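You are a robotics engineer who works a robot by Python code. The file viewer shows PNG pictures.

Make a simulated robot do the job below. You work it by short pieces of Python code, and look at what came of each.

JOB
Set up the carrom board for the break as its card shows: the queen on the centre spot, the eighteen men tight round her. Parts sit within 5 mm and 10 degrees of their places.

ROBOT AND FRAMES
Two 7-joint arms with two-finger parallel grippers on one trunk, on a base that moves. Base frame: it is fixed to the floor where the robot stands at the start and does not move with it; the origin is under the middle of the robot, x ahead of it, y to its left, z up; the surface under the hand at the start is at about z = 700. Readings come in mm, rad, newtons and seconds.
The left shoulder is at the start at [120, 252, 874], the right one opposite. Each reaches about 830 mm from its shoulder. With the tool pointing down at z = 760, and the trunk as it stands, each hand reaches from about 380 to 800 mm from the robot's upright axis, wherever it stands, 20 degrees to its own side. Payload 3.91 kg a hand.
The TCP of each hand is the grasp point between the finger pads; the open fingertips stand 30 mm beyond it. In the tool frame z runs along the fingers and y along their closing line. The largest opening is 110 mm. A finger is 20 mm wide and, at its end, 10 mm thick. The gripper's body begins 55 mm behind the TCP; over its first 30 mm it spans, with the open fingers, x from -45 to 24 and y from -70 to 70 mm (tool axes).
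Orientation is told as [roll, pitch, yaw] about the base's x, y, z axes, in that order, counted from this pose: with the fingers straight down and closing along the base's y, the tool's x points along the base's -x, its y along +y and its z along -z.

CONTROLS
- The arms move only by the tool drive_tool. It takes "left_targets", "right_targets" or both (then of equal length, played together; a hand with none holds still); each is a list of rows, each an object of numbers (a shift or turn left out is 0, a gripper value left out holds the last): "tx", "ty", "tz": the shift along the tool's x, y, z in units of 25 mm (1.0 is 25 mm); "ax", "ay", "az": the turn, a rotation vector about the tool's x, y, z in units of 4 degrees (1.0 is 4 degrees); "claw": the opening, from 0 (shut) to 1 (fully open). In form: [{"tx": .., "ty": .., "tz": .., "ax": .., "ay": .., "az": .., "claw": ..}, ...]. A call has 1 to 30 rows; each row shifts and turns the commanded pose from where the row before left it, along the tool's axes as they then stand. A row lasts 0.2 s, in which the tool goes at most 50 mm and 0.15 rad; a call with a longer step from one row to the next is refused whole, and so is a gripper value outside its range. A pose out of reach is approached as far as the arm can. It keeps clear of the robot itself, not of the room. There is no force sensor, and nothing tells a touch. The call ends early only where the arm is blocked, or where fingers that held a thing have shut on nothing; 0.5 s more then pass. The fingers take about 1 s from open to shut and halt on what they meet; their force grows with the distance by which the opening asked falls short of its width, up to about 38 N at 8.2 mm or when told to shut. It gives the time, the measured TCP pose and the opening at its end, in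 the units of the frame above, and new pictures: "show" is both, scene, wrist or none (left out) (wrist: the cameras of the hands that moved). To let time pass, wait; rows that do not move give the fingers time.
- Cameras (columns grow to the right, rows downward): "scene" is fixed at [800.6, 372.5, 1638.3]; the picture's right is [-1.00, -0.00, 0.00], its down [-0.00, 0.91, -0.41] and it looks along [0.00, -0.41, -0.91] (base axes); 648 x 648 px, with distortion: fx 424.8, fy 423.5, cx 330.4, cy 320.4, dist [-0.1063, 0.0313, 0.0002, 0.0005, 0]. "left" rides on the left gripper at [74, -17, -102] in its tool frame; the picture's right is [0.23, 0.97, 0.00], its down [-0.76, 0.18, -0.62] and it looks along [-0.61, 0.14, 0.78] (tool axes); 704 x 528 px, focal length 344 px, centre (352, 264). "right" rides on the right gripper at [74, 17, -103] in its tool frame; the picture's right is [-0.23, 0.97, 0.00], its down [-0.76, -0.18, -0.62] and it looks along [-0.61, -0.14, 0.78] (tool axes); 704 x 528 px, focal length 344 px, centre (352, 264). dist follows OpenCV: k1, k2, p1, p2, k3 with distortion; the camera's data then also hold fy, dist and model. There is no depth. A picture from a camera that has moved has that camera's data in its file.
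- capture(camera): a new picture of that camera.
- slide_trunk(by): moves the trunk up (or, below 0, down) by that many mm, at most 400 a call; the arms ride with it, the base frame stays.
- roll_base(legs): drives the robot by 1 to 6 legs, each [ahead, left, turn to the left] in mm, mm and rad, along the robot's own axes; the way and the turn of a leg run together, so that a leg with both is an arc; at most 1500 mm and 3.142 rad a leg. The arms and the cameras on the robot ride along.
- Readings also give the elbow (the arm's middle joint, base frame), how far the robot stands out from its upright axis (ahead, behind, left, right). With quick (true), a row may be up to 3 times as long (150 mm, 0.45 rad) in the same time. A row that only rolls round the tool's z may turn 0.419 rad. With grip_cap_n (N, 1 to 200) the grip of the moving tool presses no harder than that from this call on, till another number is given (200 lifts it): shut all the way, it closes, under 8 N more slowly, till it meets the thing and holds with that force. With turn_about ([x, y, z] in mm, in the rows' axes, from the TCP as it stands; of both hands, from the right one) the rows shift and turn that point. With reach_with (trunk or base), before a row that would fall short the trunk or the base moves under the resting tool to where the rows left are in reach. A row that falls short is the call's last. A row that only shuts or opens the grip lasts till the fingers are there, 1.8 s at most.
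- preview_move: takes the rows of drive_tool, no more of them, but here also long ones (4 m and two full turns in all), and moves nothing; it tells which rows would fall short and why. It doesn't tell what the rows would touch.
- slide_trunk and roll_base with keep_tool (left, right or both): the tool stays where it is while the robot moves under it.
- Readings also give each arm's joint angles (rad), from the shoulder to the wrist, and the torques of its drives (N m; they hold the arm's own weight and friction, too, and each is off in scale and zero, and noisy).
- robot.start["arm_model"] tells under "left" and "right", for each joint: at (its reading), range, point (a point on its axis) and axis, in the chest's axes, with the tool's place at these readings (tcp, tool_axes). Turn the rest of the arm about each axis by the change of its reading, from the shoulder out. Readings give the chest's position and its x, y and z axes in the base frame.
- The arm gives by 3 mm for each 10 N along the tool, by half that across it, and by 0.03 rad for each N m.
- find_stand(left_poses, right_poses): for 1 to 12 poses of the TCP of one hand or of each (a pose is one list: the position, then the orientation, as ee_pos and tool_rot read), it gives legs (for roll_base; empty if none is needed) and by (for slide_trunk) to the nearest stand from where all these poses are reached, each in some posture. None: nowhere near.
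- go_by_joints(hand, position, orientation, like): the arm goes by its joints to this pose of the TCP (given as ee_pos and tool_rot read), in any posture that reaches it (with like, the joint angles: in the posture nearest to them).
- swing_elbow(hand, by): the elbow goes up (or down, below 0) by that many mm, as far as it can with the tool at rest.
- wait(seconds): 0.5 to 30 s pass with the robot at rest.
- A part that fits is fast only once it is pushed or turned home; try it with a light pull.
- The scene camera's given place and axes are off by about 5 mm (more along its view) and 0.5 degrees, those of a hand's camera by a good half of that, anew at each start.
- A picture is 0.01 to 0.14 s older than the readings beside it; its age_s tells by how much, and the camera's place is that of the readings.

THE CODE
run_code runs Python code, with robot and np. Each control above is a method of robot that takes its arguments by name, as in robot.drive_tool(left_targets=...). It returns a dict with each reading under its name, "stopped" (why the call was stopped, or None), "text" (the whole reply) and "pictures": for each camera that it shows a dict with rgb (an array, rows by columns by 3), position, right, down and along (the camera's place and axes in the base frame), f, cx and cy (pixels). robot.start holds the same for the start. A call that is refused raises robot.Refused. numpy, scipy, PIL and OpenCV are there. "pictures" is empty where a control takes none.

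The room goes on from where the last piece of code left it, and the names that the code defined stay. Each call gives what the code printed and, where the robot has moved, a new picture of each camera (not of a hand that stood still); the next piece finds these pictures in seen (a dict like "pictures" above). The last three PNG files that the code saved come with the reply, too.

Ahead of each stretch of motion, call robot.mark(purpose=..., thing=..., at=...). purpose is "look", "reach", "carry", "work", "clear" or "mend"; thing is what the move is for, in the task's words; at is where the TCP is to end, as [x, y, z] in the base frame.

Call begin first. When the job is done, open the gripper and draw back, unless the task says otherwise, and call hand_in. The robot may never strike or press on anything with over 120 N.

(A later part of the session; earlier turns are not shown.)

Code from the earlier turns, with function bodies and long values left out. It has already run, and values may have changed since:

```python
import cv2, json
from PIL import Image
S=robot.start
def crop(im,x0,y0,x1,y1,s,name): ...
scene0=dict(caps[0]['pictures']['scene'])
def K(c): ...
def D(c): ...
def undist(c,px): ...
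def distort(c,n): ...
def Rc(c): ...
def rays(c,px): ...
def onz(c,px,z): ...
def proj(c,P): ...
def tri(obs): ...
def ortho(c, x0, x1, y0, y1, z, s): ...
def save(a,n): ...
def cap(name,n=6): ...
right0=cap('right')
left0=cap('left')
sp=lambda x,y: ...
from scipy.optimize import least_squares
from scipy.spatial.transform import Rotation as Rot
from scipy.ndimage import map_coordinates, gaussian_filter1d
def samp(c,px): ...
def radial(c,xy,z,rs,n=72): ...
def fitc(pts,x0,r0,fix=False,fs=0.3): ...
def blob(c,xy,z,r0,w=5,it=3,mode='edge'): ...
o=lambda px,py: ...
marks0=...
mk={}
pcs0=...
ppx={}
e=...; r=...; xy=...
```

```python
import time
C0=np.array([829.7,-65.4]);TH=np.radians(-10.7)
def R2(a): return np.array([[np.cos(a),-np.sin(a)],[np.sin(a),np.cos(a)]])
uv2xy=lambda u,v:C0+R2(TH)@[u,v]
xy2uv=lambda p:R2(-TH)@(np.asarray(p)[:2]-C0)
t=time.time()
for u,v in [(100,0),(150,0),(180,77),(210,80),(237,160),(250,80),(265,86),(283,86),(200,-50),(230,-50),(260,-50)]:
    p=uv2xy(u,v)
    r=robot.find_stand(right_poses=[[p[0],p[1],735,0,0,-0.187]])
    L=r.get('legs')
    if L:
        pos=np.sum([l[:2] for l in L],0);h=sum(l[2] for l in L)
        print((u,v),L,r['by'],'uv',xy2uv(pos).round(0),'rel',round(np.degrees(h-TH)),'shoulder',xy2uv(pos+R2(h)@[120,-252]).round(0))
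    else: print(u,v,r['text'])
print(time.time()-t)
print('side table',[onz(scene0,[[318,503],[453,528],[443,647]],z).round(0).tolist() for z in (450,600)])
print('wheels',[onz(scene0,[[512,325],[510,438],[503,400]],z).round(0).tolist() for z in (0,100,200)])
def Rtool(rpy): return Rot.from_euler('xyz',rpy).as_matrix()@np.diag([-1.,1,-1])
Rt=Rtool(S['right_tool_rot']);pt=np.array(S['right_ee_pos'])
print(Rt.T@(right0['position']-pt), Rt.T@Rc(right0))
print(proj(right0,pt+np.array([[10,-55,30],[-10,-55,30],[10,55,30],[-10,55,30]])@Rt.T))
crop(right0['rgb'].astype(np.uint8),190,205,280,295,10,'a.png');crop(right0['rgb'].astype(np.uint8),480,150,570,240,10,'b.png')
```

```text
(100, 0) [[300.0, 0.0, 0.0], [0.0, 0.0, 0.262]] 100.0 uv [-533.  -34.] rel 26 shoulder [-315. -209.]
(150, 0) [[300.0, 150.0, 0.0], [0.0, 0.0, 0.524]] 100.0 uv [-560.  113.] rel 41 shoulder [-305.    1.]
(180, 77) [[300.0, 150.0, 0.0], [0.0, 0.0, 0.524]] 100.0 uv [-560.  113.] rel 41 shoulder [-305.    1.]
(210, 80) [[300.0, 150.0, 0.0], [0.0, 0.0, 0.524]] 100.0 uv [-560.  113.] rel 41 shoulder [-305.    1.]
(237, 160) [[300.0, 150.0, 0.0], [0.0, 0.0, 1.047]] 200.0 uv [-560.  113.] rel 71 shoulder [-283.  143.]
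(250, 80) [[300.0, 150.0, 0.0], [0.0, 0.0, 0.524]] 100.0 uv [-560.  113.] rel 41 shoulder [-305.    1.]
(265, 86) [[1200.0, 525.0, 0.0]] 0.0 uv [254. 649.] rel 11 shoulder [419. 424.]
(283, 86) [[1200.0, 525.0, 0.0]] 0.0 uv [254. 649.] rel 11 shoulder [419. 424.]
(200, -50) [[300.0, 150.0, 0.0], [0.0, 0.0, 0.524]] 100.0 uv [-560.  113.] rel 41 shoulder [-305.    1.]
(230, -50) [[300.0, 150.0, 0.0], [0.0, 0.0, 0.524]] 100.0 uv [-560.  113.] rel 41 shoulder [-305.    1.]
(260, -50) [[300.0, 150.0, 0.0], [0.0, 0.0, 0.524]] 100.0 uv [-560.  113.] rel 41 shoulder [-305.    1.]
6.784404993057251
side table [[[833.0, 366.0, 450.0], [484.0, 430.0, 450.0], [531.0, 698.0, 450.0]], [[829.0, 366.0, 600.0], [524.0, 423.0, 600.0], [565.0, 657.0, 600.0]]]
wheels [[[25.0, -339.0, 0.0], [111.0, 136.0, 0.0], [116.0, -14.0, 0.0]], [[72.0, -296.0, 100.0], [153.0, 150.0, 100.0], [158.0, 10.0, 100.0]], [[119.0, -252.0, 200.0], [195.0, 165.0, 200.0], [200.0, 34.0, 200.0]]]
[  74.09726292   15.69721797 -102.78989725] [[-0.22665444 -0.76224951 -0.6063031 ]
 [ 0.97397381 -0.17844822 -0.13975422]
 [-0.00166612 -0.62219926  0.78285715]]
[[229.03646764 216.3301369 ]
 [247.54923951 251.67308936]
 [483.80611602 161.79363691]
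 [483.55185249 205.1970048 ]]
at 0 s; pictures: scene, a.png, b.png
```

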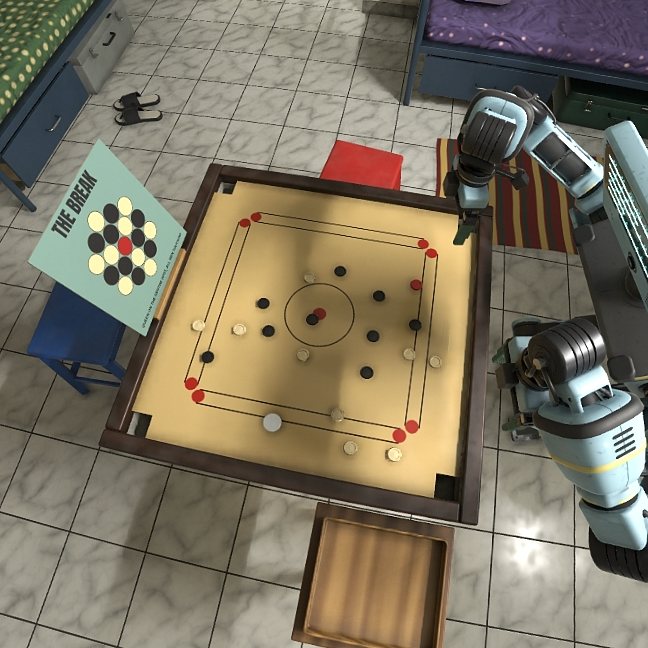

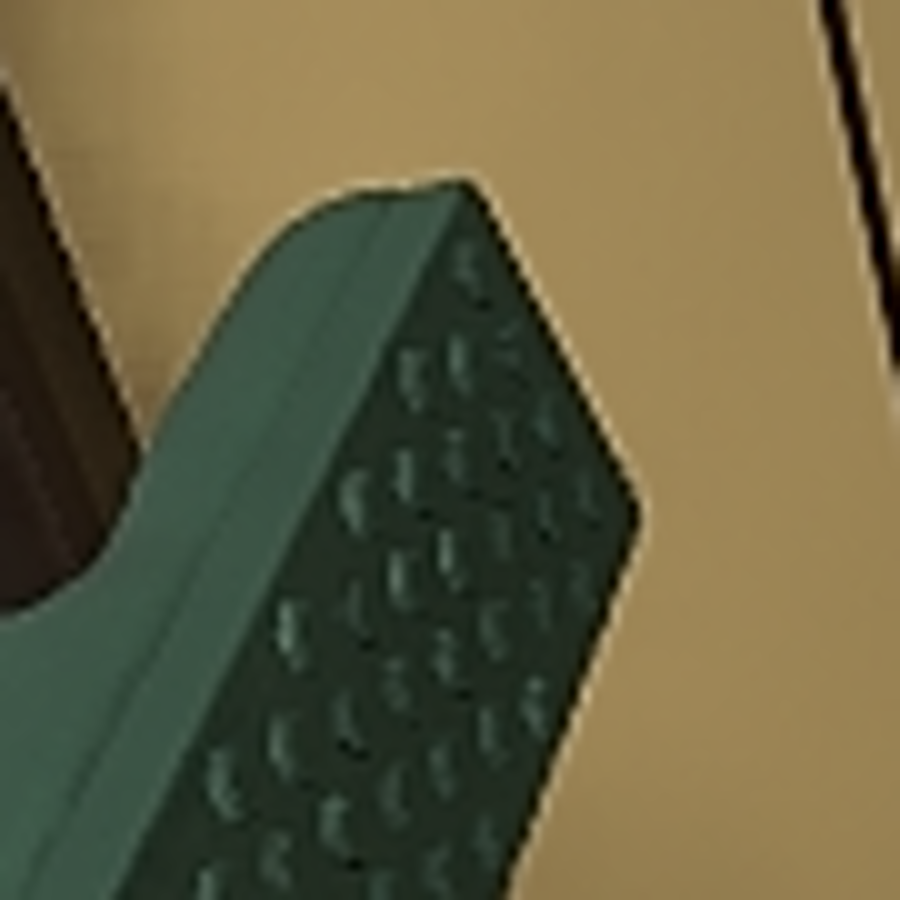

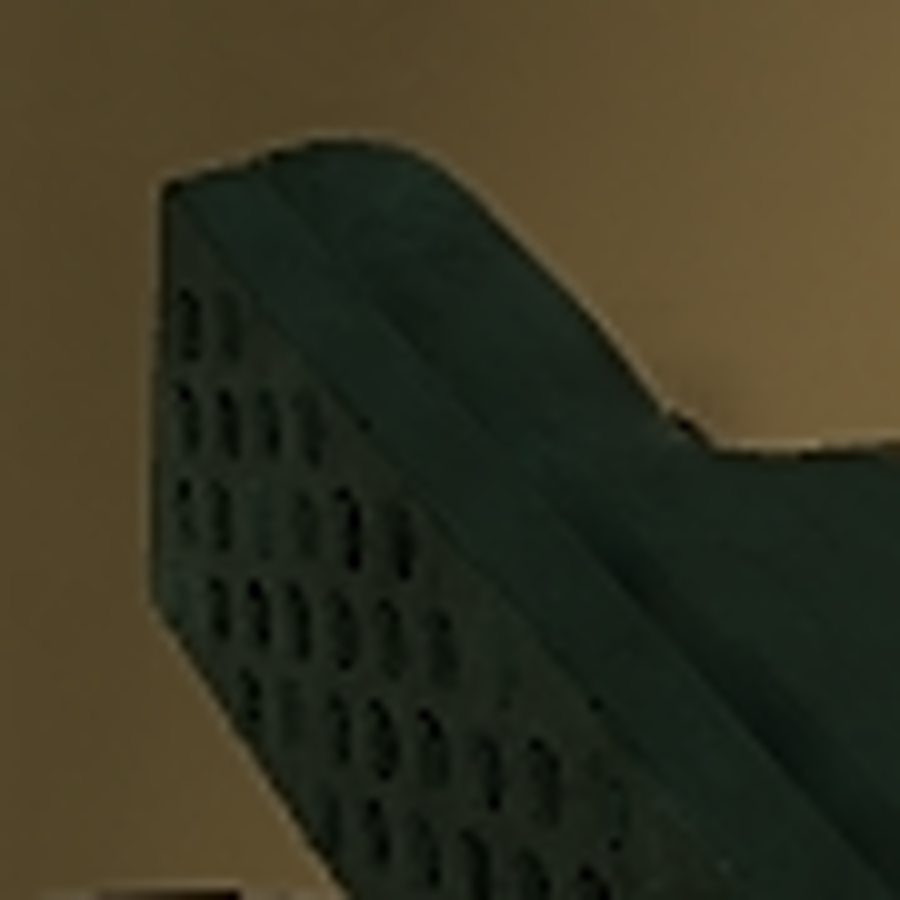

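```python
def leg_to(cur,tgt):
    th=tgt[2]-cur[2]; d=R2(-cur[2])@(np.array(tgt[:2])-cur[:2])
    V=np.eye(2) if abs(th)<1e-4 else np.array([[np.sin(th),-(1-np.cos(th))],[1-np.cos(th),np.sin(th)]])/th
    a=np.linalg.solve(V,d); return [float(a[0]),float(a[1]),float(th)]
A=np.r_[uv2xy(-784,93),0.524]
lg=leg_to(np.array([0,0,0.]),A);print(A,lg)
e=A[:2]+R2(A[2])@[540,-175.6]
robot.mark(purpose='reach',thing='black man on the centre spot',at=[float(e[0]),float(e[1]),953.])
r=robot.roll_base(legs=[lg]);print(r['text'])
last=r
right1=cap('right');scene1=cap('scene')
LOG=[dict(cam=right0,r={k:v for k,v in S.items() if k!='pictures'}),dict(cam=right1,r={k:v for k,v in r.items() if k!='pictures'})]
Rt=Rtool(r['right_tool_rot']);pt=np.array(r['right_ee_pos'])
print(Rt.T@(right1['position']-pt), Rt.T@Rc(right1))
```

```text
[ 76.59856274 171.54561654   0.524     ] [119.78276351089058, 147.53351969807122, 0.524]
time_s: 2.0
left_ee_pos: [411.6, 587.7, 952.9]
left_tool_rot: [0.0, -0.001, 0.52]
left_width: 109.9
left_joint angles: [2.763, 0.675, -1.335, 1.702, 2.026, -2.009, 1.173]
left_joint torques: [14.82, -1.75, 7.26, -0.22, 0.05, 0.07, -0.08]
left_elbow: [179.5, 735.7, 1001.8]
right_ee_pos: [631.9, 285.1, 955.0]
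right_tool_rot: [0.0, -0.003, 0.52]
right_width: 109.9
right_joint angles: [2.744, 0.56, -1.358, 1.522, 1.946, -2.011, 1.086]
right_joint torques: [12.55, -0.54, 8.06, -0.78, -0.15, 0.02, 0.05]
right_elbow: [613.0, 11.3, 1002.6]
trunk travel left (down, up): [-139.0, 375.0]
robot x, y, heading: [77.8, 171.1, 0.519]
stands out: [589.0, 323.0, 510.0, 479.0]
chest position: [167.4, 221.7, 887.5]
chest axes: [[0.6385, 0.3661, -0.677], [-0.4969, 0.8678, 0.0006], [0.5877, 0.3361, 0.736]]
[  73.09610843   16.10037434 -102.21974798] [[-2.28659111e-01 -7.61597825e-01 -6.06369329e-01]
 [ 9.73506396e-01 -1.78530228e-01 -1.42871464e-01]
 [ 5.55342205e-04 -6.22973282e-01  7.82242917e-01]]
at 2 s; pictures: scene, right, left
```

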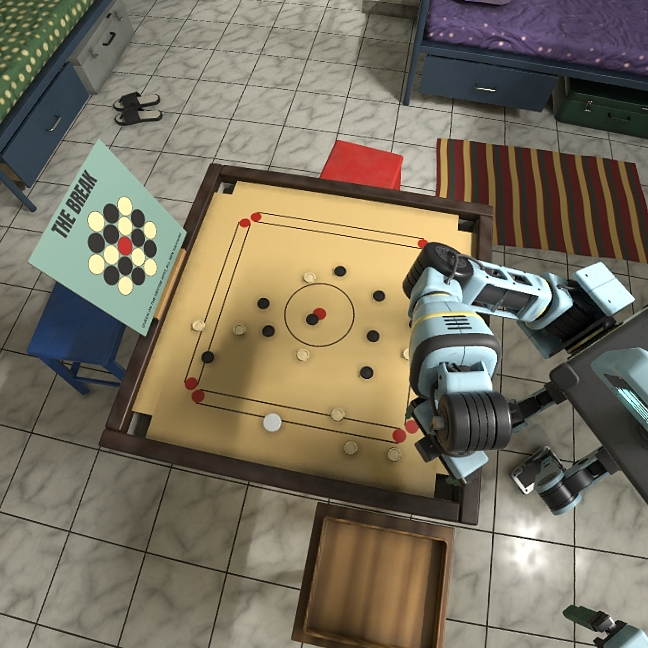

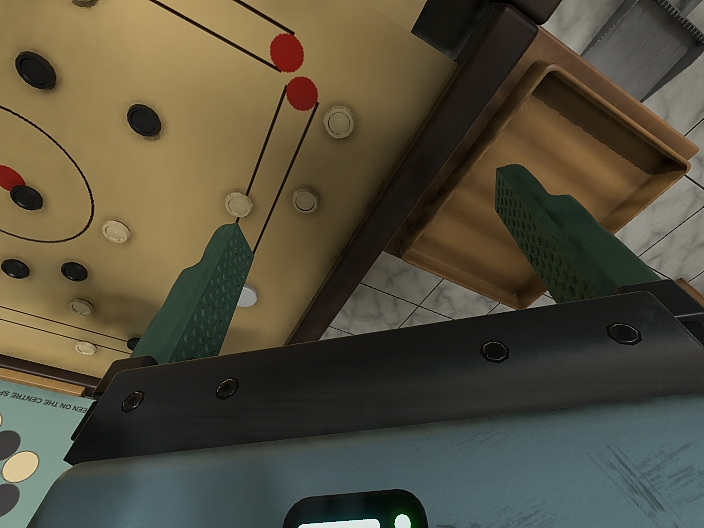

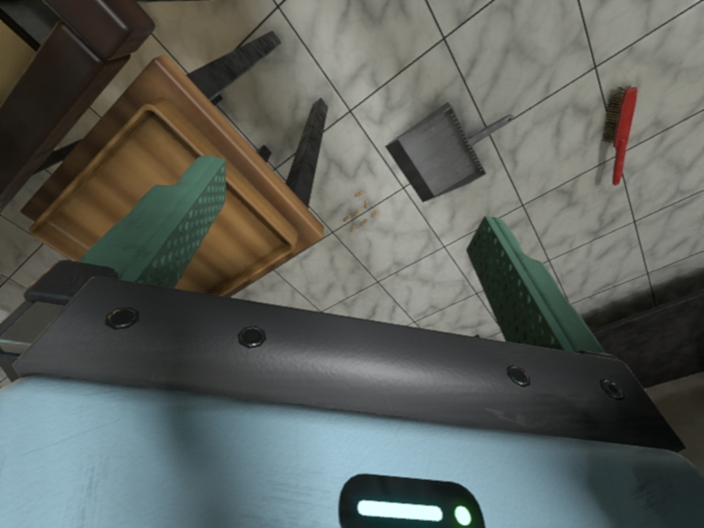

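```python
print(right1['position'],right1['along'],right0['position'],right0['along'])
def Ryaw(y): return Rtool([0,0,y])
def mkrows(p0,R0,poses):
    rows=[];p=np.array(p0,float);R=R0
    for q,Rq,w in poses:
        d=R.T@(np.array(q)-p)/25; a=np.degrees(Rot.from_matrix(R.T@Rq).as_rotvec())/4
        row=dict(tx=float(d[0]),ty=float(d[1]),tz=float(d[2]),ax=float(a[0]),ay=float(a[1]),az=float(a[2]))
        if w is not None: row['claw']=float(np.clip(w/110,0,1))
        rows.append(row);p=np.array(q,float);R=Rq
    return rows
def ease(n):
    v=np.minimum(np.minimum(np.arange(n)+0.7,n-np.arange(n)-0.4),2.2); s=np.cumsum(v); return s/s[-1]
def strip(r): return {k:v for k,v in r.items() if k!='pictures'}
def brief(r): print('t',r['time_s'],'stop',r['stopped'],'pos',r['right_ee_pos'],'rot',r['right_tool_rot'],'w',r['right_width'],'q',r['right_joint angles'],'elbow',r['right_elbow'],'chest',r['chest position'])
p0=np.array([631.9,285.1,954.0]);y0=0.52
p1=np.array([846.,-49.,785.]);y1=TH
s=ease(13)
poses=[(p0+(p1-p0)*k,Ryaw(y0+(y1-y0)*k),110+(50-110)*k) for k in s]
rows=mkrows(p0,Ryaw(y0),poses)
print(robot.preview_move(right_targets=rows))
```

```text
[ 560.2  262.6 1057. ] [ 0.5992  0.1784 -0.7804] [ 465.8 -159.8 1055.8] [ 0.6071 -0.1405 -0.7821]
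{'stopped': None, 'text': 'every row is in reach', 'every row is in reach': '', 'pictures': {}}
at 2 s; pictures: scene
```

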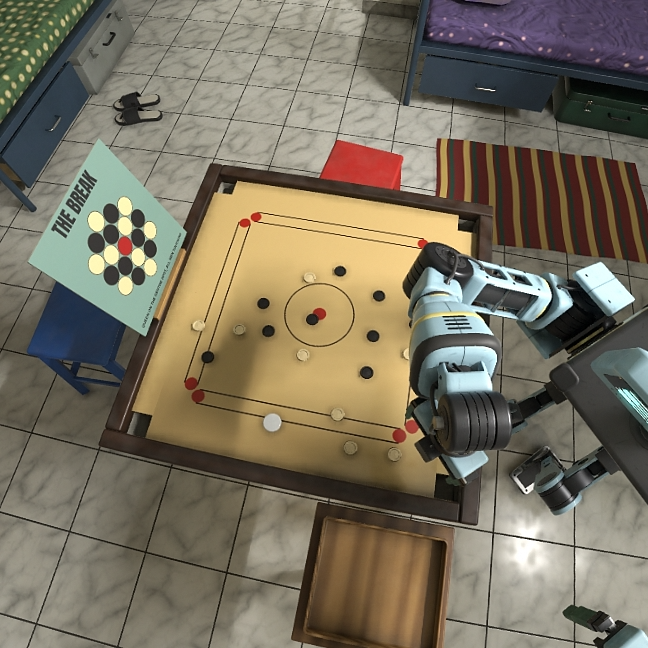

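```python
p1=np.array([846.,-49.,770.])
poses=[(p0+(p1-p0)*k,Ryaw(y0+(y1-y0)*k),110+(50-110)*k) for k in s]
rows=mkrows(p0,Ryaw(y0),poses)
robot.mark(purpose='reach',thing='black man on the centre spot',at=p1.tolist())
def drive(rows,**kw):
    global last,cam
    r=robot.drive_tool(right_targets=rows,**kw); last=strip(r); brief(r)
    cam=cap('right',3); LOG.append(dict(cam=cam,r=last)); return r
r=drive(rows)
Rt=Rtool(r['right_tool_rot']);pt=np.array(r['right_ee_pos'])
print(Rt.T@(cam['position']-pt), Rt.T@Rc(cam))
crop(cam['rgb'].astype(np.uint8),220,120,500,360,4,'a.png')
```

```text
t 5.4 stop None pos [846.9, -47.3, 770.8] rot [-0.002, -0.003, -0.188] w 49.1 q [2.442, 1.227, -1.475, 1.272, 1.545, -1.791, 0.75] elbow [581.1, -180.0, 895.1] chest [167.5, 222.9, 887.2]
[  71.74066973   15.71334683 -101.24730632] [[-2.26626795e-01 -7.62093187e-01 -6.06509909e-01]
 [ 9.73981616e-01 -1.77534271e-01 -1.40859486e-01]
 [-3.28240585e-04 -6.22652035e-01  7.82498776e-01]]
at 5 s; pictures: scene, right, a.png
```

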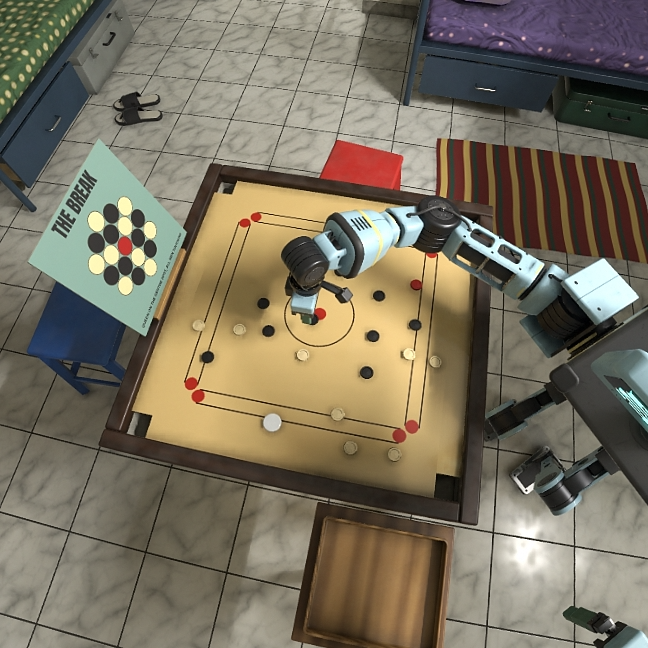

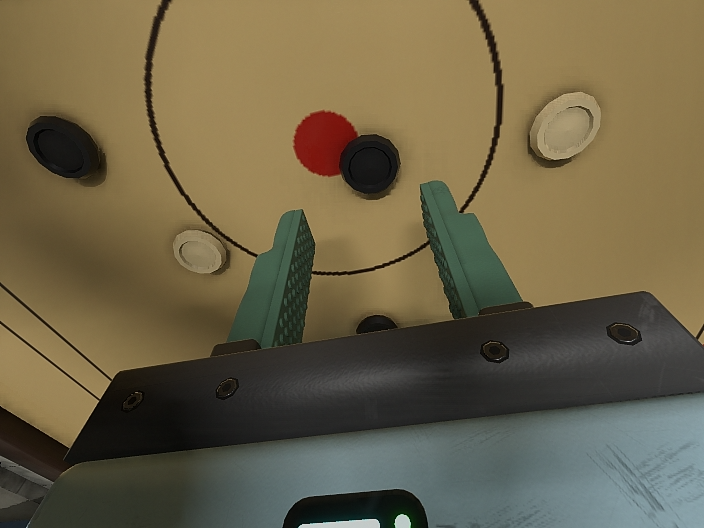

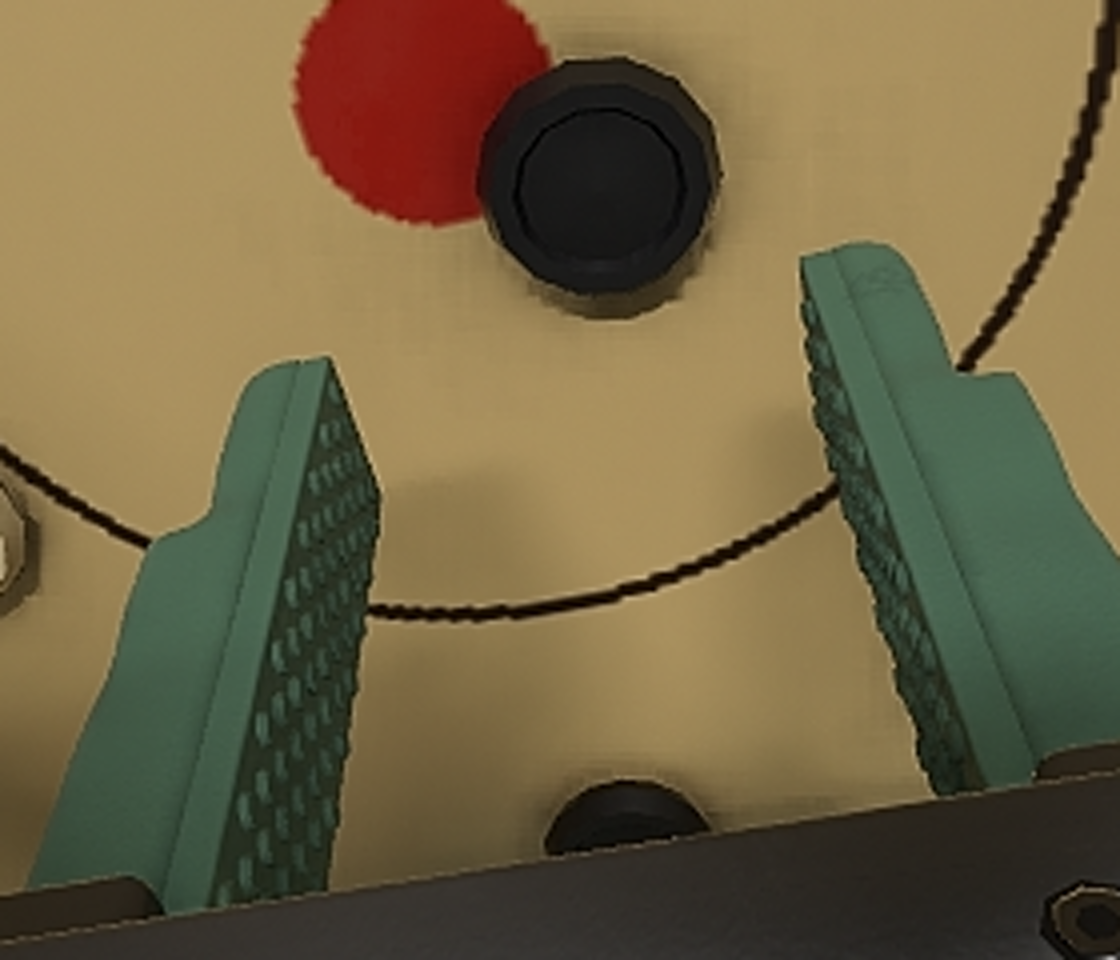

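```python
def gmask(c):
    im=np.asarray(c['rgb'],np.float32)
    if im.shape[0]!=528: return np.zeros(im.shape[:2],bool)
    m=((im[...,1]>im[...,0]*1.2+2)).astype(np.uint8)
    m=cv2.morphologyEx(m,cv2.MORPH_OPEN,np.ones((3,3),np.uint8))
    m=cv2.morphologyEx(m,cv2.MORPH_CLOSE,np.ones((5,5),np.uint8))
    cv2.fillPoly(m,[np.array([[0,528],[60,465],[116,368],[648,288],[704,345],[704,528]])],1)
    n,l=cv2.connectedComponents(m); m=(l==l[500,350]).astype(np.uint8)
    return cv2.dilate(m,np.ones((5,5),np.uint8))>0
def masked(c):
    d=dict(c); im=np.array(c['rgb'],np.float32); im[gmask(c)]=np.nan; d['rgb']=im; return d
def edgepts(c,xy,z,r0,w=5,it=3,mode='edge',n=72,tol=1.5):
    xy=np.array(xy,float)
    for i in range(it):
        ww=w if i<it-1 else min(w,4)
        rs=np.arange(r0-ww,r0+ww,0.1); a,v=radial(c,xy,z,rs,n)
        sig=np.linalg.norm(np.r_[xy,z]-c['position'])/c['f']/0.1*0.6
        if mode=='edge': g=gaussian_filter1d(v[...,1],sig,axis=1,order=1,mode='nearest')
        else: g=-gaussian_filter1d(v.sum(2),max(sig,7),axis=1,mode='nearest')
        ok=~np.isnan(g).any(1); k=np.argmax(np.nan_to_num(g,nan=-1e9),1); ok&=(k>1)&(k<len(rs)-2)
        if mode=='edge': ok&=(v[:,-1,1]>1.6*v[:,0,1])
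        else: ok&=(-g[np.arange(n),k]<0.75*np.minimum(-g[:,0],-g[:,-1]))
        pts=(xy+np.c_[np.cos(a),np.sin(a)]*rs[k][:,None])[ok]
        if len(pts)<n*0.25: return None
        xy,r,res=fitc(pts,xy,r0,fix=True,fs=1.0)
    pts=pts[np.abs(res)<tol+1]
    return proj(c,np.c_[pts,np.full(len(pts),z)])
Rm0=np.array([[-0.2275,-0.7617,-0.6065],[0.9738,-0.178,-0.1417],[0,-0.6228,0.7824]]);u_,_,v_=np.linalg.svd(Rm0);Rm0=u_@v_
tm0=np.array([73.6,17.,-102.5])
MK={'FL_f':(1,1,0),'FL_l':(1,1,1),'FR_f':(1,-1,0),'FR_r':(1,-1,1),'NR_r':(-1,-1,1),'NR_n':(-1,-1,0),'NL_n':(-1,1,0),'NL_l':(-1,1,1)}
def mkuv(k,a,b):
    su,sv,sw=MK[k]; return np.array([su*(b if sw else a),sv*(a if sw else b)])
darks=[k for k in pcs0 if k[0] in 'bQ']
P0={k:onz(scene0,ppx[k],704)[0,:2] for k in pcs0}
views=[scene0]+[masked(l['cam']) for l in LOG]
OBS=[]
for vi,c in enumerate(views):
    def vis(xy): 
        q=(np.r_[xy,700]-c['position'])@Rc(c); return q[2]>20
    got=[]
    for k in MK:
        xy=uv2xy(*mkuv(k,254,229.5))
        e=edgepts(c,xy,700,15,w=9 if vi else 4,it=4) if vis(xy) else None
        if e is not None and len(e)>45: OBS.append((vi,'mark',k,e[::3]));got.append(k)
    e=edgepts(c,C0,700,84.2,w=9,mode='line',n=180,it=4)
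    if e is not None: OBS.append((vi,'circle','C',e[::2]));got.append('C%d'%len(e))
    for k in darks:
        e=edgepts(c,P0[k],704,15.5,w=9 if vi else 4,it=4) if vis(P0[k]) else None
        if e is not None and len(e)>45: OBS.append((vi,'man',k,e[::3]));got.append(k)
    print(vi,got)
TIPS=[(109.9,1,-1,236.4,222.1),(109.9,-1,-1,253.7,256.0),(109.9,1,1,495.8,168.0),(109.9,-1,1,494.7,209.5),
      (49.1,1,-1,220+329/4-.5,120+356/4-.5),(49.1,-1,-1,220+380/4-.5,120+494/4-.5),(49.1,1,1,220+801/4-.5,120+257/4-.5)]
def readpose(l):
    c=l['cam'];Ra=Rc(c)@Rm0.T;pa=c['position']-Ra@tm0
    Rb=Rtool(l['r']['right_tool_rot']);pb=np.array(l['r']['right_ee_pos'])
    return (pa+pb)/2,Rot.from_matrix([Ra,Rb]).mean().as_matrix()
def setcam(c,p,R):
    d=dict(c);d['position']=p;d['right'],d['down'],d['along']=R.T;return d
def silres(c,px,xy,z0,h,r):
    A=onz(c,px,z0)[:,:2]-xy;B=onz(c,px,z0+h)[:,:2]-xy;d=B-A
    t=np.clip(-(A*d).sum(1)/((d*d).sum(1)+1e-9),0,1)
    return np.linalg.norm(A+d*t[:,None],axis=1)-r
rv=lambda a:Rot.from_rotvec(a).as_matrix()
def BA():
    nv=len(views)-1;RP=[readpose(l) for l in LOG[:nv]]
    def unpack(x):
        M=dict(tm=tm0+x[0:3],Rm=rv(x[3:6]/100)@Rm0,C=x[12:14],th=x[14]/100,z=x[15],a=x[16],b=x[17],Rc=x[18],r=x[19],h=x[20],fw=x[21],rm=x[22],gap=x[23])
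        M['scene']=setcam(scene0,scene0['position']+x[6:9],rv(x[9:12]/100)@Rc(scene0))
        M['P']={k:x[24+2*i:26+2*i] for i,k in enumerate(darks)}
        o=24+2*len(darks);M['dp']=x[o:].reshape(-1,6)
        M['T']=[(p+d[:3],rv(d[3:]/100)@R) for (p,R),d in zip(RP,M['dp'])]
        M['cams']=[M['scene']]+[setcam(views[i+1],p+R@M['tm'],R@M['Rm']) for i,(p,R) in enumerate(M['T'])]
        return M
    def f(x,show=False):
        M=unpack(x);res=[x[0:3]/3,x[3:6]/0.55,x[6:9]/6,x[9:12]/0.9,(M['dp'][:,:3]/0.6).ravel(),(M['dp'][:,3:]/0.15).ravel(),[(M['fw']-10)/0.5,M['gap']/0.5]]
        for vi,kind,k,px in OBS:
            c=M['cams'][vi]
            if kind=='mark': xy=M['C']+R2(M['th'])@mkuv(k,M['a'],M['b']);e=np.linalg.norm(onz(c,px,M['z'])[:,:2]-xy,axis=1)-M['rm']
            elif kind=='circle': xy=M['C'];e=np.linalg.norm(onz(c,px,M['z'])[:,:2]-xy,axis=1)-M['Rc']
            else: xy=M['P'][k];e=silres(c,px,xy,M['z'],M['h'],M['r'])
            sg=np.linalg.norm(np.r_[xy,700]-c['position'])/c['f']*0.5
            if show: print(vi,k,round(np.median(e),2),round(np.std(e),2),end=' | ')
            if kind!='circle' and sg>0.45: e=e-np.mean(e)
            e=e/sg;res.append(np.sign(e)*np.sqrt(np.log1p(e*e)))
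        ct=setcam(right0,M['tm'],M['Rm'])
        e=np.array([proj(ct,[sx*M['fw'],sy*(w/2+M['gap']),30])[0]-[a,b] for w,sx,sy,a,b in TIPS])
        if show: print('\ntips',e.round(1).tolist())
        res.append(e.ravel()/0.4)
        return np.concatenate(res)
    x0=np.r_[np.zeros(12),C0,TH*100,700,254,229.5,84.2,15,8,10,15,0,np.concatenate([P0[k] for k in darks]),np.zeros(6*nv)]
    s=least_squares(f,x0,max_nfev=40);f(s.x,True)
    sd=np.sqrt(np.diag(np.linalg.inv(s.jac.T@s.jac)))
    print(np.round(s.x[:24],2));print(np.round(sd[:24],2));M=unpack(s.x);print(M['dp'].round(2));return M
np.set_printoptions(suppress=True,linewidth=200)
t=time.time();M=BA();print(time.time()-t)
print({k:v.round(1).tolist() for k,v in M['P'].items()})
```

```text
0 ['FL_f', 'FL_l', 'FR_f', 'FR_r', 'NR_r', 'NR_n', 'NL_n', 'NL_l', 'C177', 'Q', 'b_c', 'b_far', 'b_f1', 'b_f2', 'b_r', 'b_nl', 'b_n', 'b_nr', 'b_nn']
1 ['NR_r', 'NR_n', 'C88', 'Q', 'b_c', 'b_r', 'b_nl', 'b_nr', 'b_nn']
2 ['NL_n', 'NL_l', 'C95', 'b_f1', 'b_f2', 'b_nl', 'b_n']
3 ['b_c', 'b_r']
0 FL_f -4585.23 0.75 | 0 FL_l -4585.35 0.56 | 0 FR_f -4585.51 0.76 | 0 FR_r -4585.46 0.9 | 0 NR_r -4585.41 0.78 | 0 NR_n -4585.43 0.93 | 0 NL_n -4585.37 0.77 | 0 NL_l -4585.38 0.51 | 0 C -0.22 0.28 | 0 Q 0.01 0.87 | 0 b_c -0.55 0.91 | 0 b_far -0.18 0.76 | 0 b_f1 -0.06 0.51 | 0 b_f2 -0.33 0.73 | 0 b_r -0.32 0.6 | 0 b_nl 0.02 0.43 | 0 b_n -0.15 0.42 | 0 b_nr -0.13 0.52 | 0 b_nn -0.33 0.58 | 1 NR_r -4585.4 0.65 | 1 NR_n -4585.3 0.51 | 1 C 0.17 0.52 | 1 Q 0.5 0.54 | 1 b_c 0.1 0.42 | 1 b_r -0.08 0.41 | 1 b_nl -0.11 0.42 | 1 b_nr -0.26 0.48 | 1 b_nn -0.01 0.66 | 2 NL_n -4585.3 0.64 | 2 NL_l -4585.36 0.45 | 2 C 0.02 0.18 | 2 b_f1 0.37 0.68 | 2 b_f2 -0.35 1.09 | 2 b_nl -0.08 0.5 | 2 b_n -0.07 0.43 | 3 b_c 0.03 0.52 | 3 b_r -0.08 0.42 | 
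tips [[0.0, -0.0], [-0.1, -0.4], [0.1, -0.1], [-0.1, -0.3], [0.0, -0.1], [0.2, 0.8], [-0.2, 0.1]]
[   3.06   -4.9     1.33   -0.16   -0.06   -0.3     1.93    2.61    1.77    0.45    0.63   -0.08  824.99  -57.98  -18.86  700.28  253.81  229.39   84.2    14.62    5.49    9.58 4600.23    0.82]
[      0.39       0.25       0.54       0.13       0.17       0.12       1.63       1.36       1.45       0.13       0.13       0.13       0.67       0.48       0.13       0.93       0.43       0.39
       0.17       0.11       0.26       0.08 3159683.11       0.18]
[[ 0.01  0.25  0.25  0.03 -0.1  -0.04]
 [-0.23 -0.13 -0.33 -0.01  0.1   0.02]
 [ 0.2  -0.14  0.16 -0.02 -0.    0.01]]
5.486922740936279
{'Q': [582.0, -138.3], 'b_c': [842.5, -41.5], 'b_far': [1085.6, 56.0], 'b_f1': [946.6, -11.1], 'b_f2': [963.5, -84.5], 'b_r': [774.0, -176.6], 'b_nl': [715.0, 91.4], 'b_n': [697.0, 1.0], 'b_nr': [678.0, -106.4], 'b_nn': [593.6, -28.3]}
at 5 s; pictures: none, as the robot has not moved
```

```python
def circlepts(c,xy,z,R,w=5,n=240):
    rs=np.arange(R-w,R+w,0.1); a,v=radial(c,xy,z,rs,n)
    g=gaussian_filter1d(v[...,:2].sum(2),5,axis=1,mode='nearest')
    ok=~np.isnan(g).any(1); g=np.nan_to_num(g,nan=999);k=np.argmin(g,1);i=np.arange(n)
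    ok&=(k>22)&(k<len(rs)-23)
    lo=g[i,np.clip(k-22,0,len(rs)-1)];hi=g[i,np.clip(k+22,0,len(rs)-1)]
    ok&=g[i,k]<0.65*np.minimum(lo,hi)
    pts=(xy+np.c_[np.cos(a),np.sin(a)]*rs[k][:,None])[ok]
    if len(pts)<10: return None
    return proj(c,np.c_[pts,np.full(len(pts),z)])
def reextract(M):
    global OBS
    OBS=[]
    for vi,c in enumerate(M['cams']):
        def vis(xy): 
            q=(np.r_[xy,700]-c['position'])@Rc(c); return q[2]>20
        got=[]
        for k in MK:
            xy=M['C']+R2(M['th'])@mkuv(k,M['a'],M['b'])
            e=edgepts(c,xy,M['z'],15,w=4) if vis(xy) else None
            if e is not None and len(e)>45: OBS.append((vi,'mark',k,e[::3]));got.append(k)
        e=circlepts(c,M['C'],M['z'],84.2) if vi else edgepts(c,M['C'],M['z'],84.2,w=5,mode='line',n=180)
        if e is not None: OBS.append((vi,'circle','C',e[::2]));got.append('C%d'%len(e))
        for k in darks:
            e=edgepts(c,M['P'][k],M['z']+3.5,15.3,w=4) if vis(P0[k]) else None
            if e is not None and len(e)>45: OBS.append((vi,'man',k,e[::3]));got.append(k)
        print(vi,got)
reextract(M);M=BA()
c=dict(M['cams'][3]);c['rgb']=LOG[2]['cam']['rgb']
def overlay(c,circs,box,s,name,gam=1.0):
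    x0,y0,x1,y1=box
    im=cv2.resize(np.clip(255*(np.nan_to_num(np.asarray(c['rgb'],np.float32))[y0:y1,x0:x1]/255)**gam,0,255).astype(np.uint8),None,fx=s,fy=s,interpolation=cv2.INTER_CUBIC)
    a=np.linspace(0,2*np.pi,49)
    for xy,z,r,col in circs:
        p=(proj(c,np.c_[xy[0]+r*np.cos(a),xy[1]+r*np.sin(a),np.full(len(a),z)])-[x0,y0]+.5)*s-.5
        for q in p:
            if abs(q).max()<1e4: cv2.circle(im,(int(round(q[0])),int(round(q[1]))),1,col,-1)
    Image.fromarray(im).save(name)
overlay(c,[(M['P']['b_c'],M['z'],15,(0,255,255)),(M['P']['b_c'],M['z']+7,15,(255,0,255)),(M['C'],M['z'],16,(0,255,0))],(280,100,420,210),8,'a.png',0.6)
P={k:onz(M['scene'],ppx[k],M['z']+(3.5 if k in darks else 6))[0,:2] for k in ppx}
overlay(c,[(P['w_l'],M['z'],15,(0,255,255)),(P['w_l'],M['z']+7,15,(255,0,255))],(505,75,625,185),8,'b.png')
```

```text
0 ['FL_f', 'FL_l', 'FR_f', 'FR_r', 'NR_r', 'NR_n', 'NL_n', 'NL_l', 'C180', 'Q', 'b_c', 'b_far', 'b_f1', 'b_f2', 'b_r', 'b_nl', 'b_n', 'b_nr', 'b_nn']
1 ['NR_r', 'NR_n', 'C117', 'Q', 'b_c', 'b_r', 'b_nl', 'b_nr', 'b_nn']
2 ['NL_n', 'NL_l', 'C126', 'b_f1', 'b_f2', 'b_nl', 'b_n']
3 ['C143', 'b_c', 'b_r']
0 FL_f 358.09 0.76 | 0 FL_l 358.1 0.38 | 0 FR_f 357.98 0.8 | 0 FR_r 357.98 0.91 | 0 NR_r 357.97 0.59 | 0 NR_n 357.84 0.77 | 0 NL_n 358.04 0.83 | 0 NL_l 358.09 0.51 | 0 C -0.08 0.27 | 0 Q 0.07 0.82 | 0 b_c -0.52 0.87 | 0 b_far -0.28 0.71 | 0 b_f1 -0.06 0.48 | 0 b_f2 -0.43 0.69 | 0 b_r -0.44 0.52 | 0 b_nl -0.05 0.44 | 0 b_n -0.28 0.44 | 0 b_nr -0.17 0.51 | 0 b_nn -0.38 0.56 | 1 NR_r 358.01 0.66 | 1 NR_n 358.12 0.49 | 1 C 0.21 0.41 | 1 Q 0.52 0.54 | 1 b_c 0.11 0.56 | 1 b_r 0.07 0.61 | 1 b_nl -0.26 0.47 | 1 b_nr -0.31 0.48 | 1 b_nn -0.11 0.5 | 2 NL_n 358.17 0.65 | 2 NL_l 358.11 0.72 | 2 C 0.04 0.19 | 2 b_f1 -0.32 0.55 | 2 b_f2 -0.47 1.09 | 2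 b_nl -0.06 0.54 | 2 b_n -0.1 0.43 | 3 C -0.01 0.17 | 3 b_c 0.09 0.53 | 3 b_r -0.12 0.45 | 
tips [[0.0, -0.0], [-0.1, -0.4], [0.1, -0.1], [-0.1, -0.4], [0.1, -0.1], [0.2, 0.8], [-0.2, 0.1]]
[   2.98   -5.06    1.27   -0.25    0.     -0.33    1.88    3.13    1.9     0.43    0.57   -0.09  825.6   -58.24  -18.88  699.14  254.26  229.77   84.25   14.68    5.63    9.57 -343.18    0.82]
[      0.37       0.23       0.54       0.12       0.15       0.12       1.62       1.35       1.45       0.13       0.13       0.13       0.66       0.45       0.13       0.86       0.42       0.37
       0.16       0.1        0.26       0.08 5789935.19       0.18]
[[ 0.1  -0.11  0.04 -0.02 -0.07 -0.09]
 [-0.07  0.06 -0.39  0.01  0.04 -0.02]
 [-0.05  0.02  0.46  0.07  0.02  0.08]]
at 5 s; pictures: a.png, b.png
```

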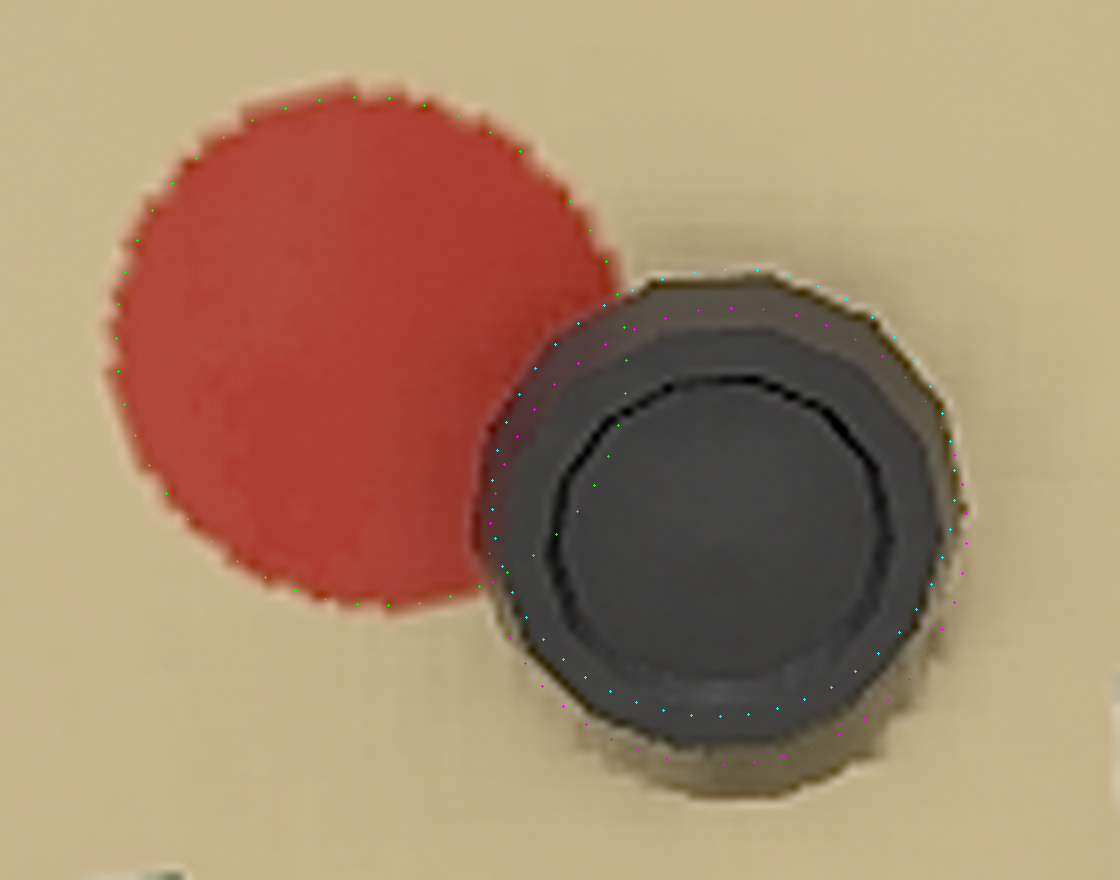

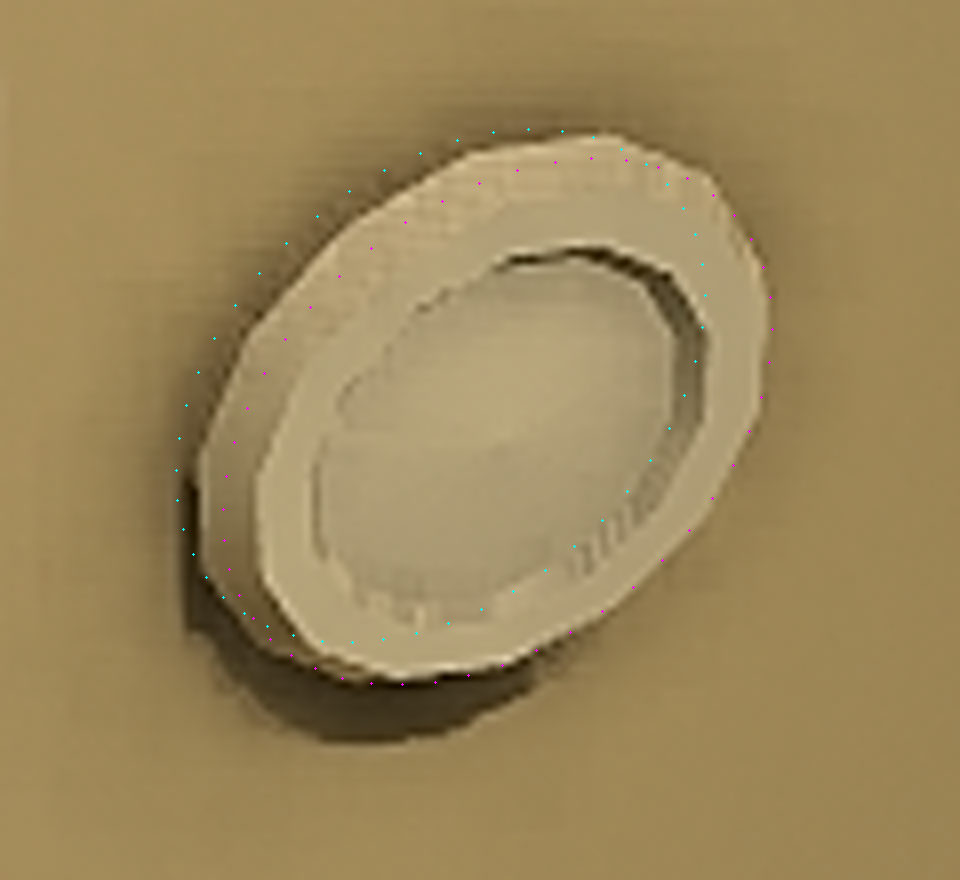

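```python
from scipy.optimize import minimize
CC=M['C'].copy();TH=M['th'];ZB=M['z'];tm=M['tm'].copy();Rm=M['Rm'].copy();RC=M['Rc'];C0=CC
SC=M['scene']
P={k:onz(SC,ppx[k],ZB+(4 if k in darks else 6.5))[0,:2] for k in ppx}
for k in darks:P[k]=M['P'][k].copy()
def localize(l,verbose=True):
    p0,R0=readpose(l);cm=masked(l['cam']);x=np.zeros(6);n=0;e=0
    mk_=lambda x:setcam(cm,p0+x[:3]+rv(x[3:]/100)@R0@tm,rv(x[3:]/100)@R0@Rm)
    for it in range(2):
        px=circlepts(mk_(x),CC,ZB,RC,w=5.5 if it==0 else 3.5)
        if px is None or len(px)<15: break
        def f(x):
            e=(np.linalg.norm(onz(mk_(x),px,ZB)[:,:2]-CC,axis=1)-RC)/0.35
            return np.r_[x[:3]/0.7,x[3:]/0.15,np.sign(e)*np.sqrt(np.log1p(e*e))]
        s=least_squares(f,x);x=s.x;n=len(px);e=np.median(np.abs(s.fun[6:]))*0.35
    p=p0+x[:3];R=rv(x[3:]/100)@R0
    l['T']=(p,R);l['c']=mk_(x);l['n']=n
    if verbose: print(' loc uv',xy2uv(p+R@[0,0,27]).round(2),'gap',round(p[2]-30-ZB,2),'rpy',(Rot.from_matrix(R@np.diag([-1.,1,-1])).as_euler('xyz',degrees=True)-[0,0,np.degrees(TH)]).round(2),'corr',x.round(2),'n',n,'e',round(e,2))
    return p,R,l['c']
PROF=np.array([10.0,13.8,15.4,8.0,4.0])  # inner ring, top rim, belly radius, height, belly height
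def grads(c):
    if 'G' not in c:
        im=np.log(np.asarray(c['rgb'],np.float32)+12)
        im=cv2.GaussianBlur(im,(3,3),0.6)
        c['G']=np.nan_to_num(np.concatenate([cv2.Sobel(im,cv2.CV_32F,1,0,ksize=3),cv2.Sobel(im,cv2.CV_32F,0,1,ksize=3)],2)/8)
    return c['G']
AA=np.arange(72)*2*np.pi/72;UU=np.c_[np.cos(AA),np.sin(AA)]
def medges(c,xy,z,pr):
    ri,rt,rb,h,hb=pr
    rings=[(ri,h),(rt,h),(rb,hb),(rt,0)];out=[];nrm=[]
    cp=c['position']
    for i,(r,zz) in enumerate(rings):
        Q=np.c_[xy+UU*r,np.full(72,z+zz)];ok=np.ones(72,bool)
        for r2,z2 in rings[1:i]:
            t=(z+z2-cp[2])/(z+zz-cp[2]);ok&=np.linalg.norm(cp[:2]+(Q[:,:2]-cp[:2])*t-xy,axis=1)>r2+0.3
        out.append(Q[ok]);nrm.append(UU[ok])
    return np.concatenate(out),np.concatenate(nrm)
def mscore(c,xy,z,pr,offs):
    Q,N=medges(c,xy,z,pr);G=grads(c)
    p=proj(c,Q);t=proj(c,Q+np.c_[-N[:,1],N[:,0],np.zeros(len(N))]*0.1)-p;t/=np.linalg.norm(t,axis=1,keepdims=True)
    pp=proj(c,(Q[None]+np.c_[offs,np.zeros(len(offs))][:,None]).reshape(-1,3)).reshape(len(offs),len(Q),2).astype(np.float32)
    gx=cv2.remap(np.ascontiguousarray(G[...,:3]),pp[...,0],pp[...,1],cv2.INTER_LINEAR);gy=cv2.remap(np.ascontiguousarray(G[...,3:]),pp[...,0],pp[...,1],cv2.INTER_LINEAR)
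    gn=np.linalg.norm(gx*t[None,:,1,None]-gy*t[None,:,0,None],axis=2);gt=np.linalg.norm(gx*t[None,:,0,None]+gy*t[None,:,1,None],axis=2)
    return np.sqrt(np.maximum(gn-gt,0)+0.01).mean(1)
def grid(w,s):
    a=np.arange(-w,w+1e-6,s);return np.stack(np.meshgrid(a,a),-1).reshape(-1,2)
def fitman(c,xy,z=None,w=4,pr=None):
    z=ZB if z is None else z;pr=PROF if pr is None else pr;xy=np.array(xy,float)
    for ww,s in((w,0.4),(0.6,0.1)):
        g=grid(ww,s);sc=mscore(c,xy,z,pr,g);xy=xy+g[np.argmax(sc)]
    return xy,sc.max()
def show(l,men,name='a.png',box=(150,60,600,360),s=3):
    c=l['c'];x0,y0,x1,y1=box
    im=cv2.resize(np.clip(255*(l['cam']['rgb'][y0:y1,x0:x1]/255)**0.75,0,255).astype(np.uint8),None,fx=s,fy=s,interpolation=cv2.INTER_CUBIC)
    for xy,z in men:
        for q in (proj(c,medges(c,np.array(xy),z,PROF)[0][::2])-[x0,y0]+.5)*s-.5:
            if abs(q).max()<1e4: cv2.circle(im,(int(round(q[0])),int(round(q[1]))),1,(0,255,255),-1)
    Image.fromarray(im).save(name)
p,R,c=localize(LOG[2])
ks=['b_c','b_r','w_l','w_r']
F={k:fitman(c,P[k]) for k in ks};print({k:(np.round(F[k][0]-P[k],2),F[k][1]) for k in ks})
def obj(x): return -sum(mscore(c,x[5+2*i:7+2*i],ZB,x[:5],np.zeros((1,2)))[0] for i in range(len(ks)))
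s_=minimize(obj,np.r_[PROF,np.concatenate([F[k][0] for k in ks])],method='Powell',options=dict(xtol=1e-2,ftol=1e-4,direc=np.eye(13)*0.2))
print(s_.x.round(2),s_.fun)
show(LOG[2],[(F[k][0],ZB) for k in ks],box=(10,70,620,300),s=3)
```

```text
loc uv [19.72 14.12] gap 41.57 rpy [-0.09 -0.16  0.07] corr [-0.15  0.03  0.55  0.03  0.   -0.  ] n 144 e 0.1
{'b_c': (array([-0.8, -0.3]), np.float64(0.5198761506754962)), 'b_r': (array([-0.6,  0.7]), np.float64(0.4291128515440206)), 'w_l': (array([0.4, 0.1]), np.float64(0.39622396303261126)), 'w_r': (array([ 0.7, -1.1]), np.float64(0.38268154728327963))}
[   9.6    13.76   15.5     7.7     4.08  842.02  -41.7   773.66 -176.53  862.29   50.05  851.44 -156.61] -1.7785529786771792
at 5 s; pictures: a.png
```

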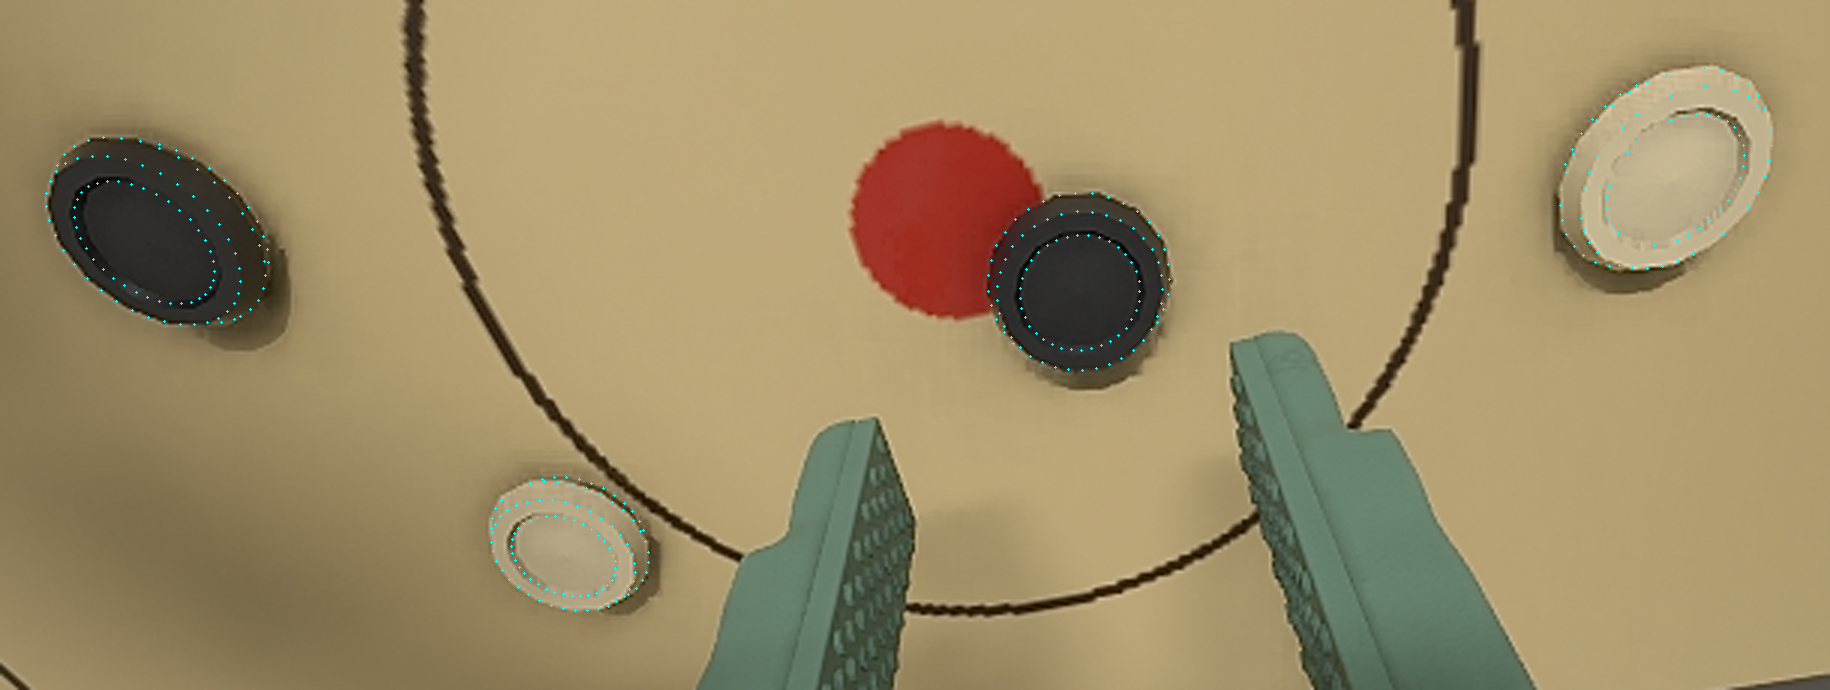

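```python
PROF=np.array([9.7,13.76,15.45,7.8,4.0])
for k in ks: P[k]=fitman(c,P[k])[0]
def pose(u,v,g,yaw): return np.r_[uv2xy(u,v),ZB+30+g],Ryaw(TH+np.radians(yaw))
def rowsfor(wps):
    p,R=LOG[-1]['T']
    return mkrows(p,R,[pose(*w[:4])+(w[4],) for w in wps])
def go(wps,purpose,thing,**kw):
    global CUR
    rows=rowsfor(wps)
    if len(wps)>4:
        pv=robot.preview_move(right_targets=rows)['text']
        if 'every row is in reach' not in pv: raise RuntimeError(pv)
    robot.mark(purpose=purpose,thing=thing,at=[float(x) for x in pose(*wps[-1][:4])[0].round(1)])
    r=drive(rows,**kw);print(' aim',np.round(wps[-1][:4],2));localize(LOG[-1]);CUR=np.array(wps[-1][:4],float)
    for l in LOG[3:-12]:
        l.pop('c',None); l['cam']['rgb']=l['cam']['rgb'].astype(np.uint8)
    if r['stopped']: raise RuntimeError(r['text'])
    return r
b=xy2uv(P['b_c']);print(b)
go([(b[0]+1,b[1],24,0,None),(b[0],b[1],8,0,None),(b[0],b[1],2.2,0,None)],'reach','black man on the centre spot')
f=fitman(LOG[-1]['c'],P['b_c']);print(xy2uv(f[0]),f[1])
show(LOG[-1],[(f[0],ZB)],box=(240,130,500,300),s=5)
```

```text
[13.05331027 19.31937588]
t 7.1 stop None pos [841.4, -41.3, 730.3] rot [-0.002, -0.003, -0.186] w 49.1 q [2.388, 1.257, -1.527, 1.34, 1.564, -1.688, 0.789] elbow [570.2, -192.6, 888.3] chest [167.5, 223.0, 888.4]
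 aim [13.05 19.32  2.2   0.  ]
 loc uv [12.47 18.99] gap 2.08 rpy [-0.1  -0.17  0.16] corr [-0.02 -0.92  0.1   0.04 -0.01  0.01] n 139 e 0.11
[12.93631784 19.39882884] 0.5082121346996183
at 7 s; pictures: scene, right, a.png
```

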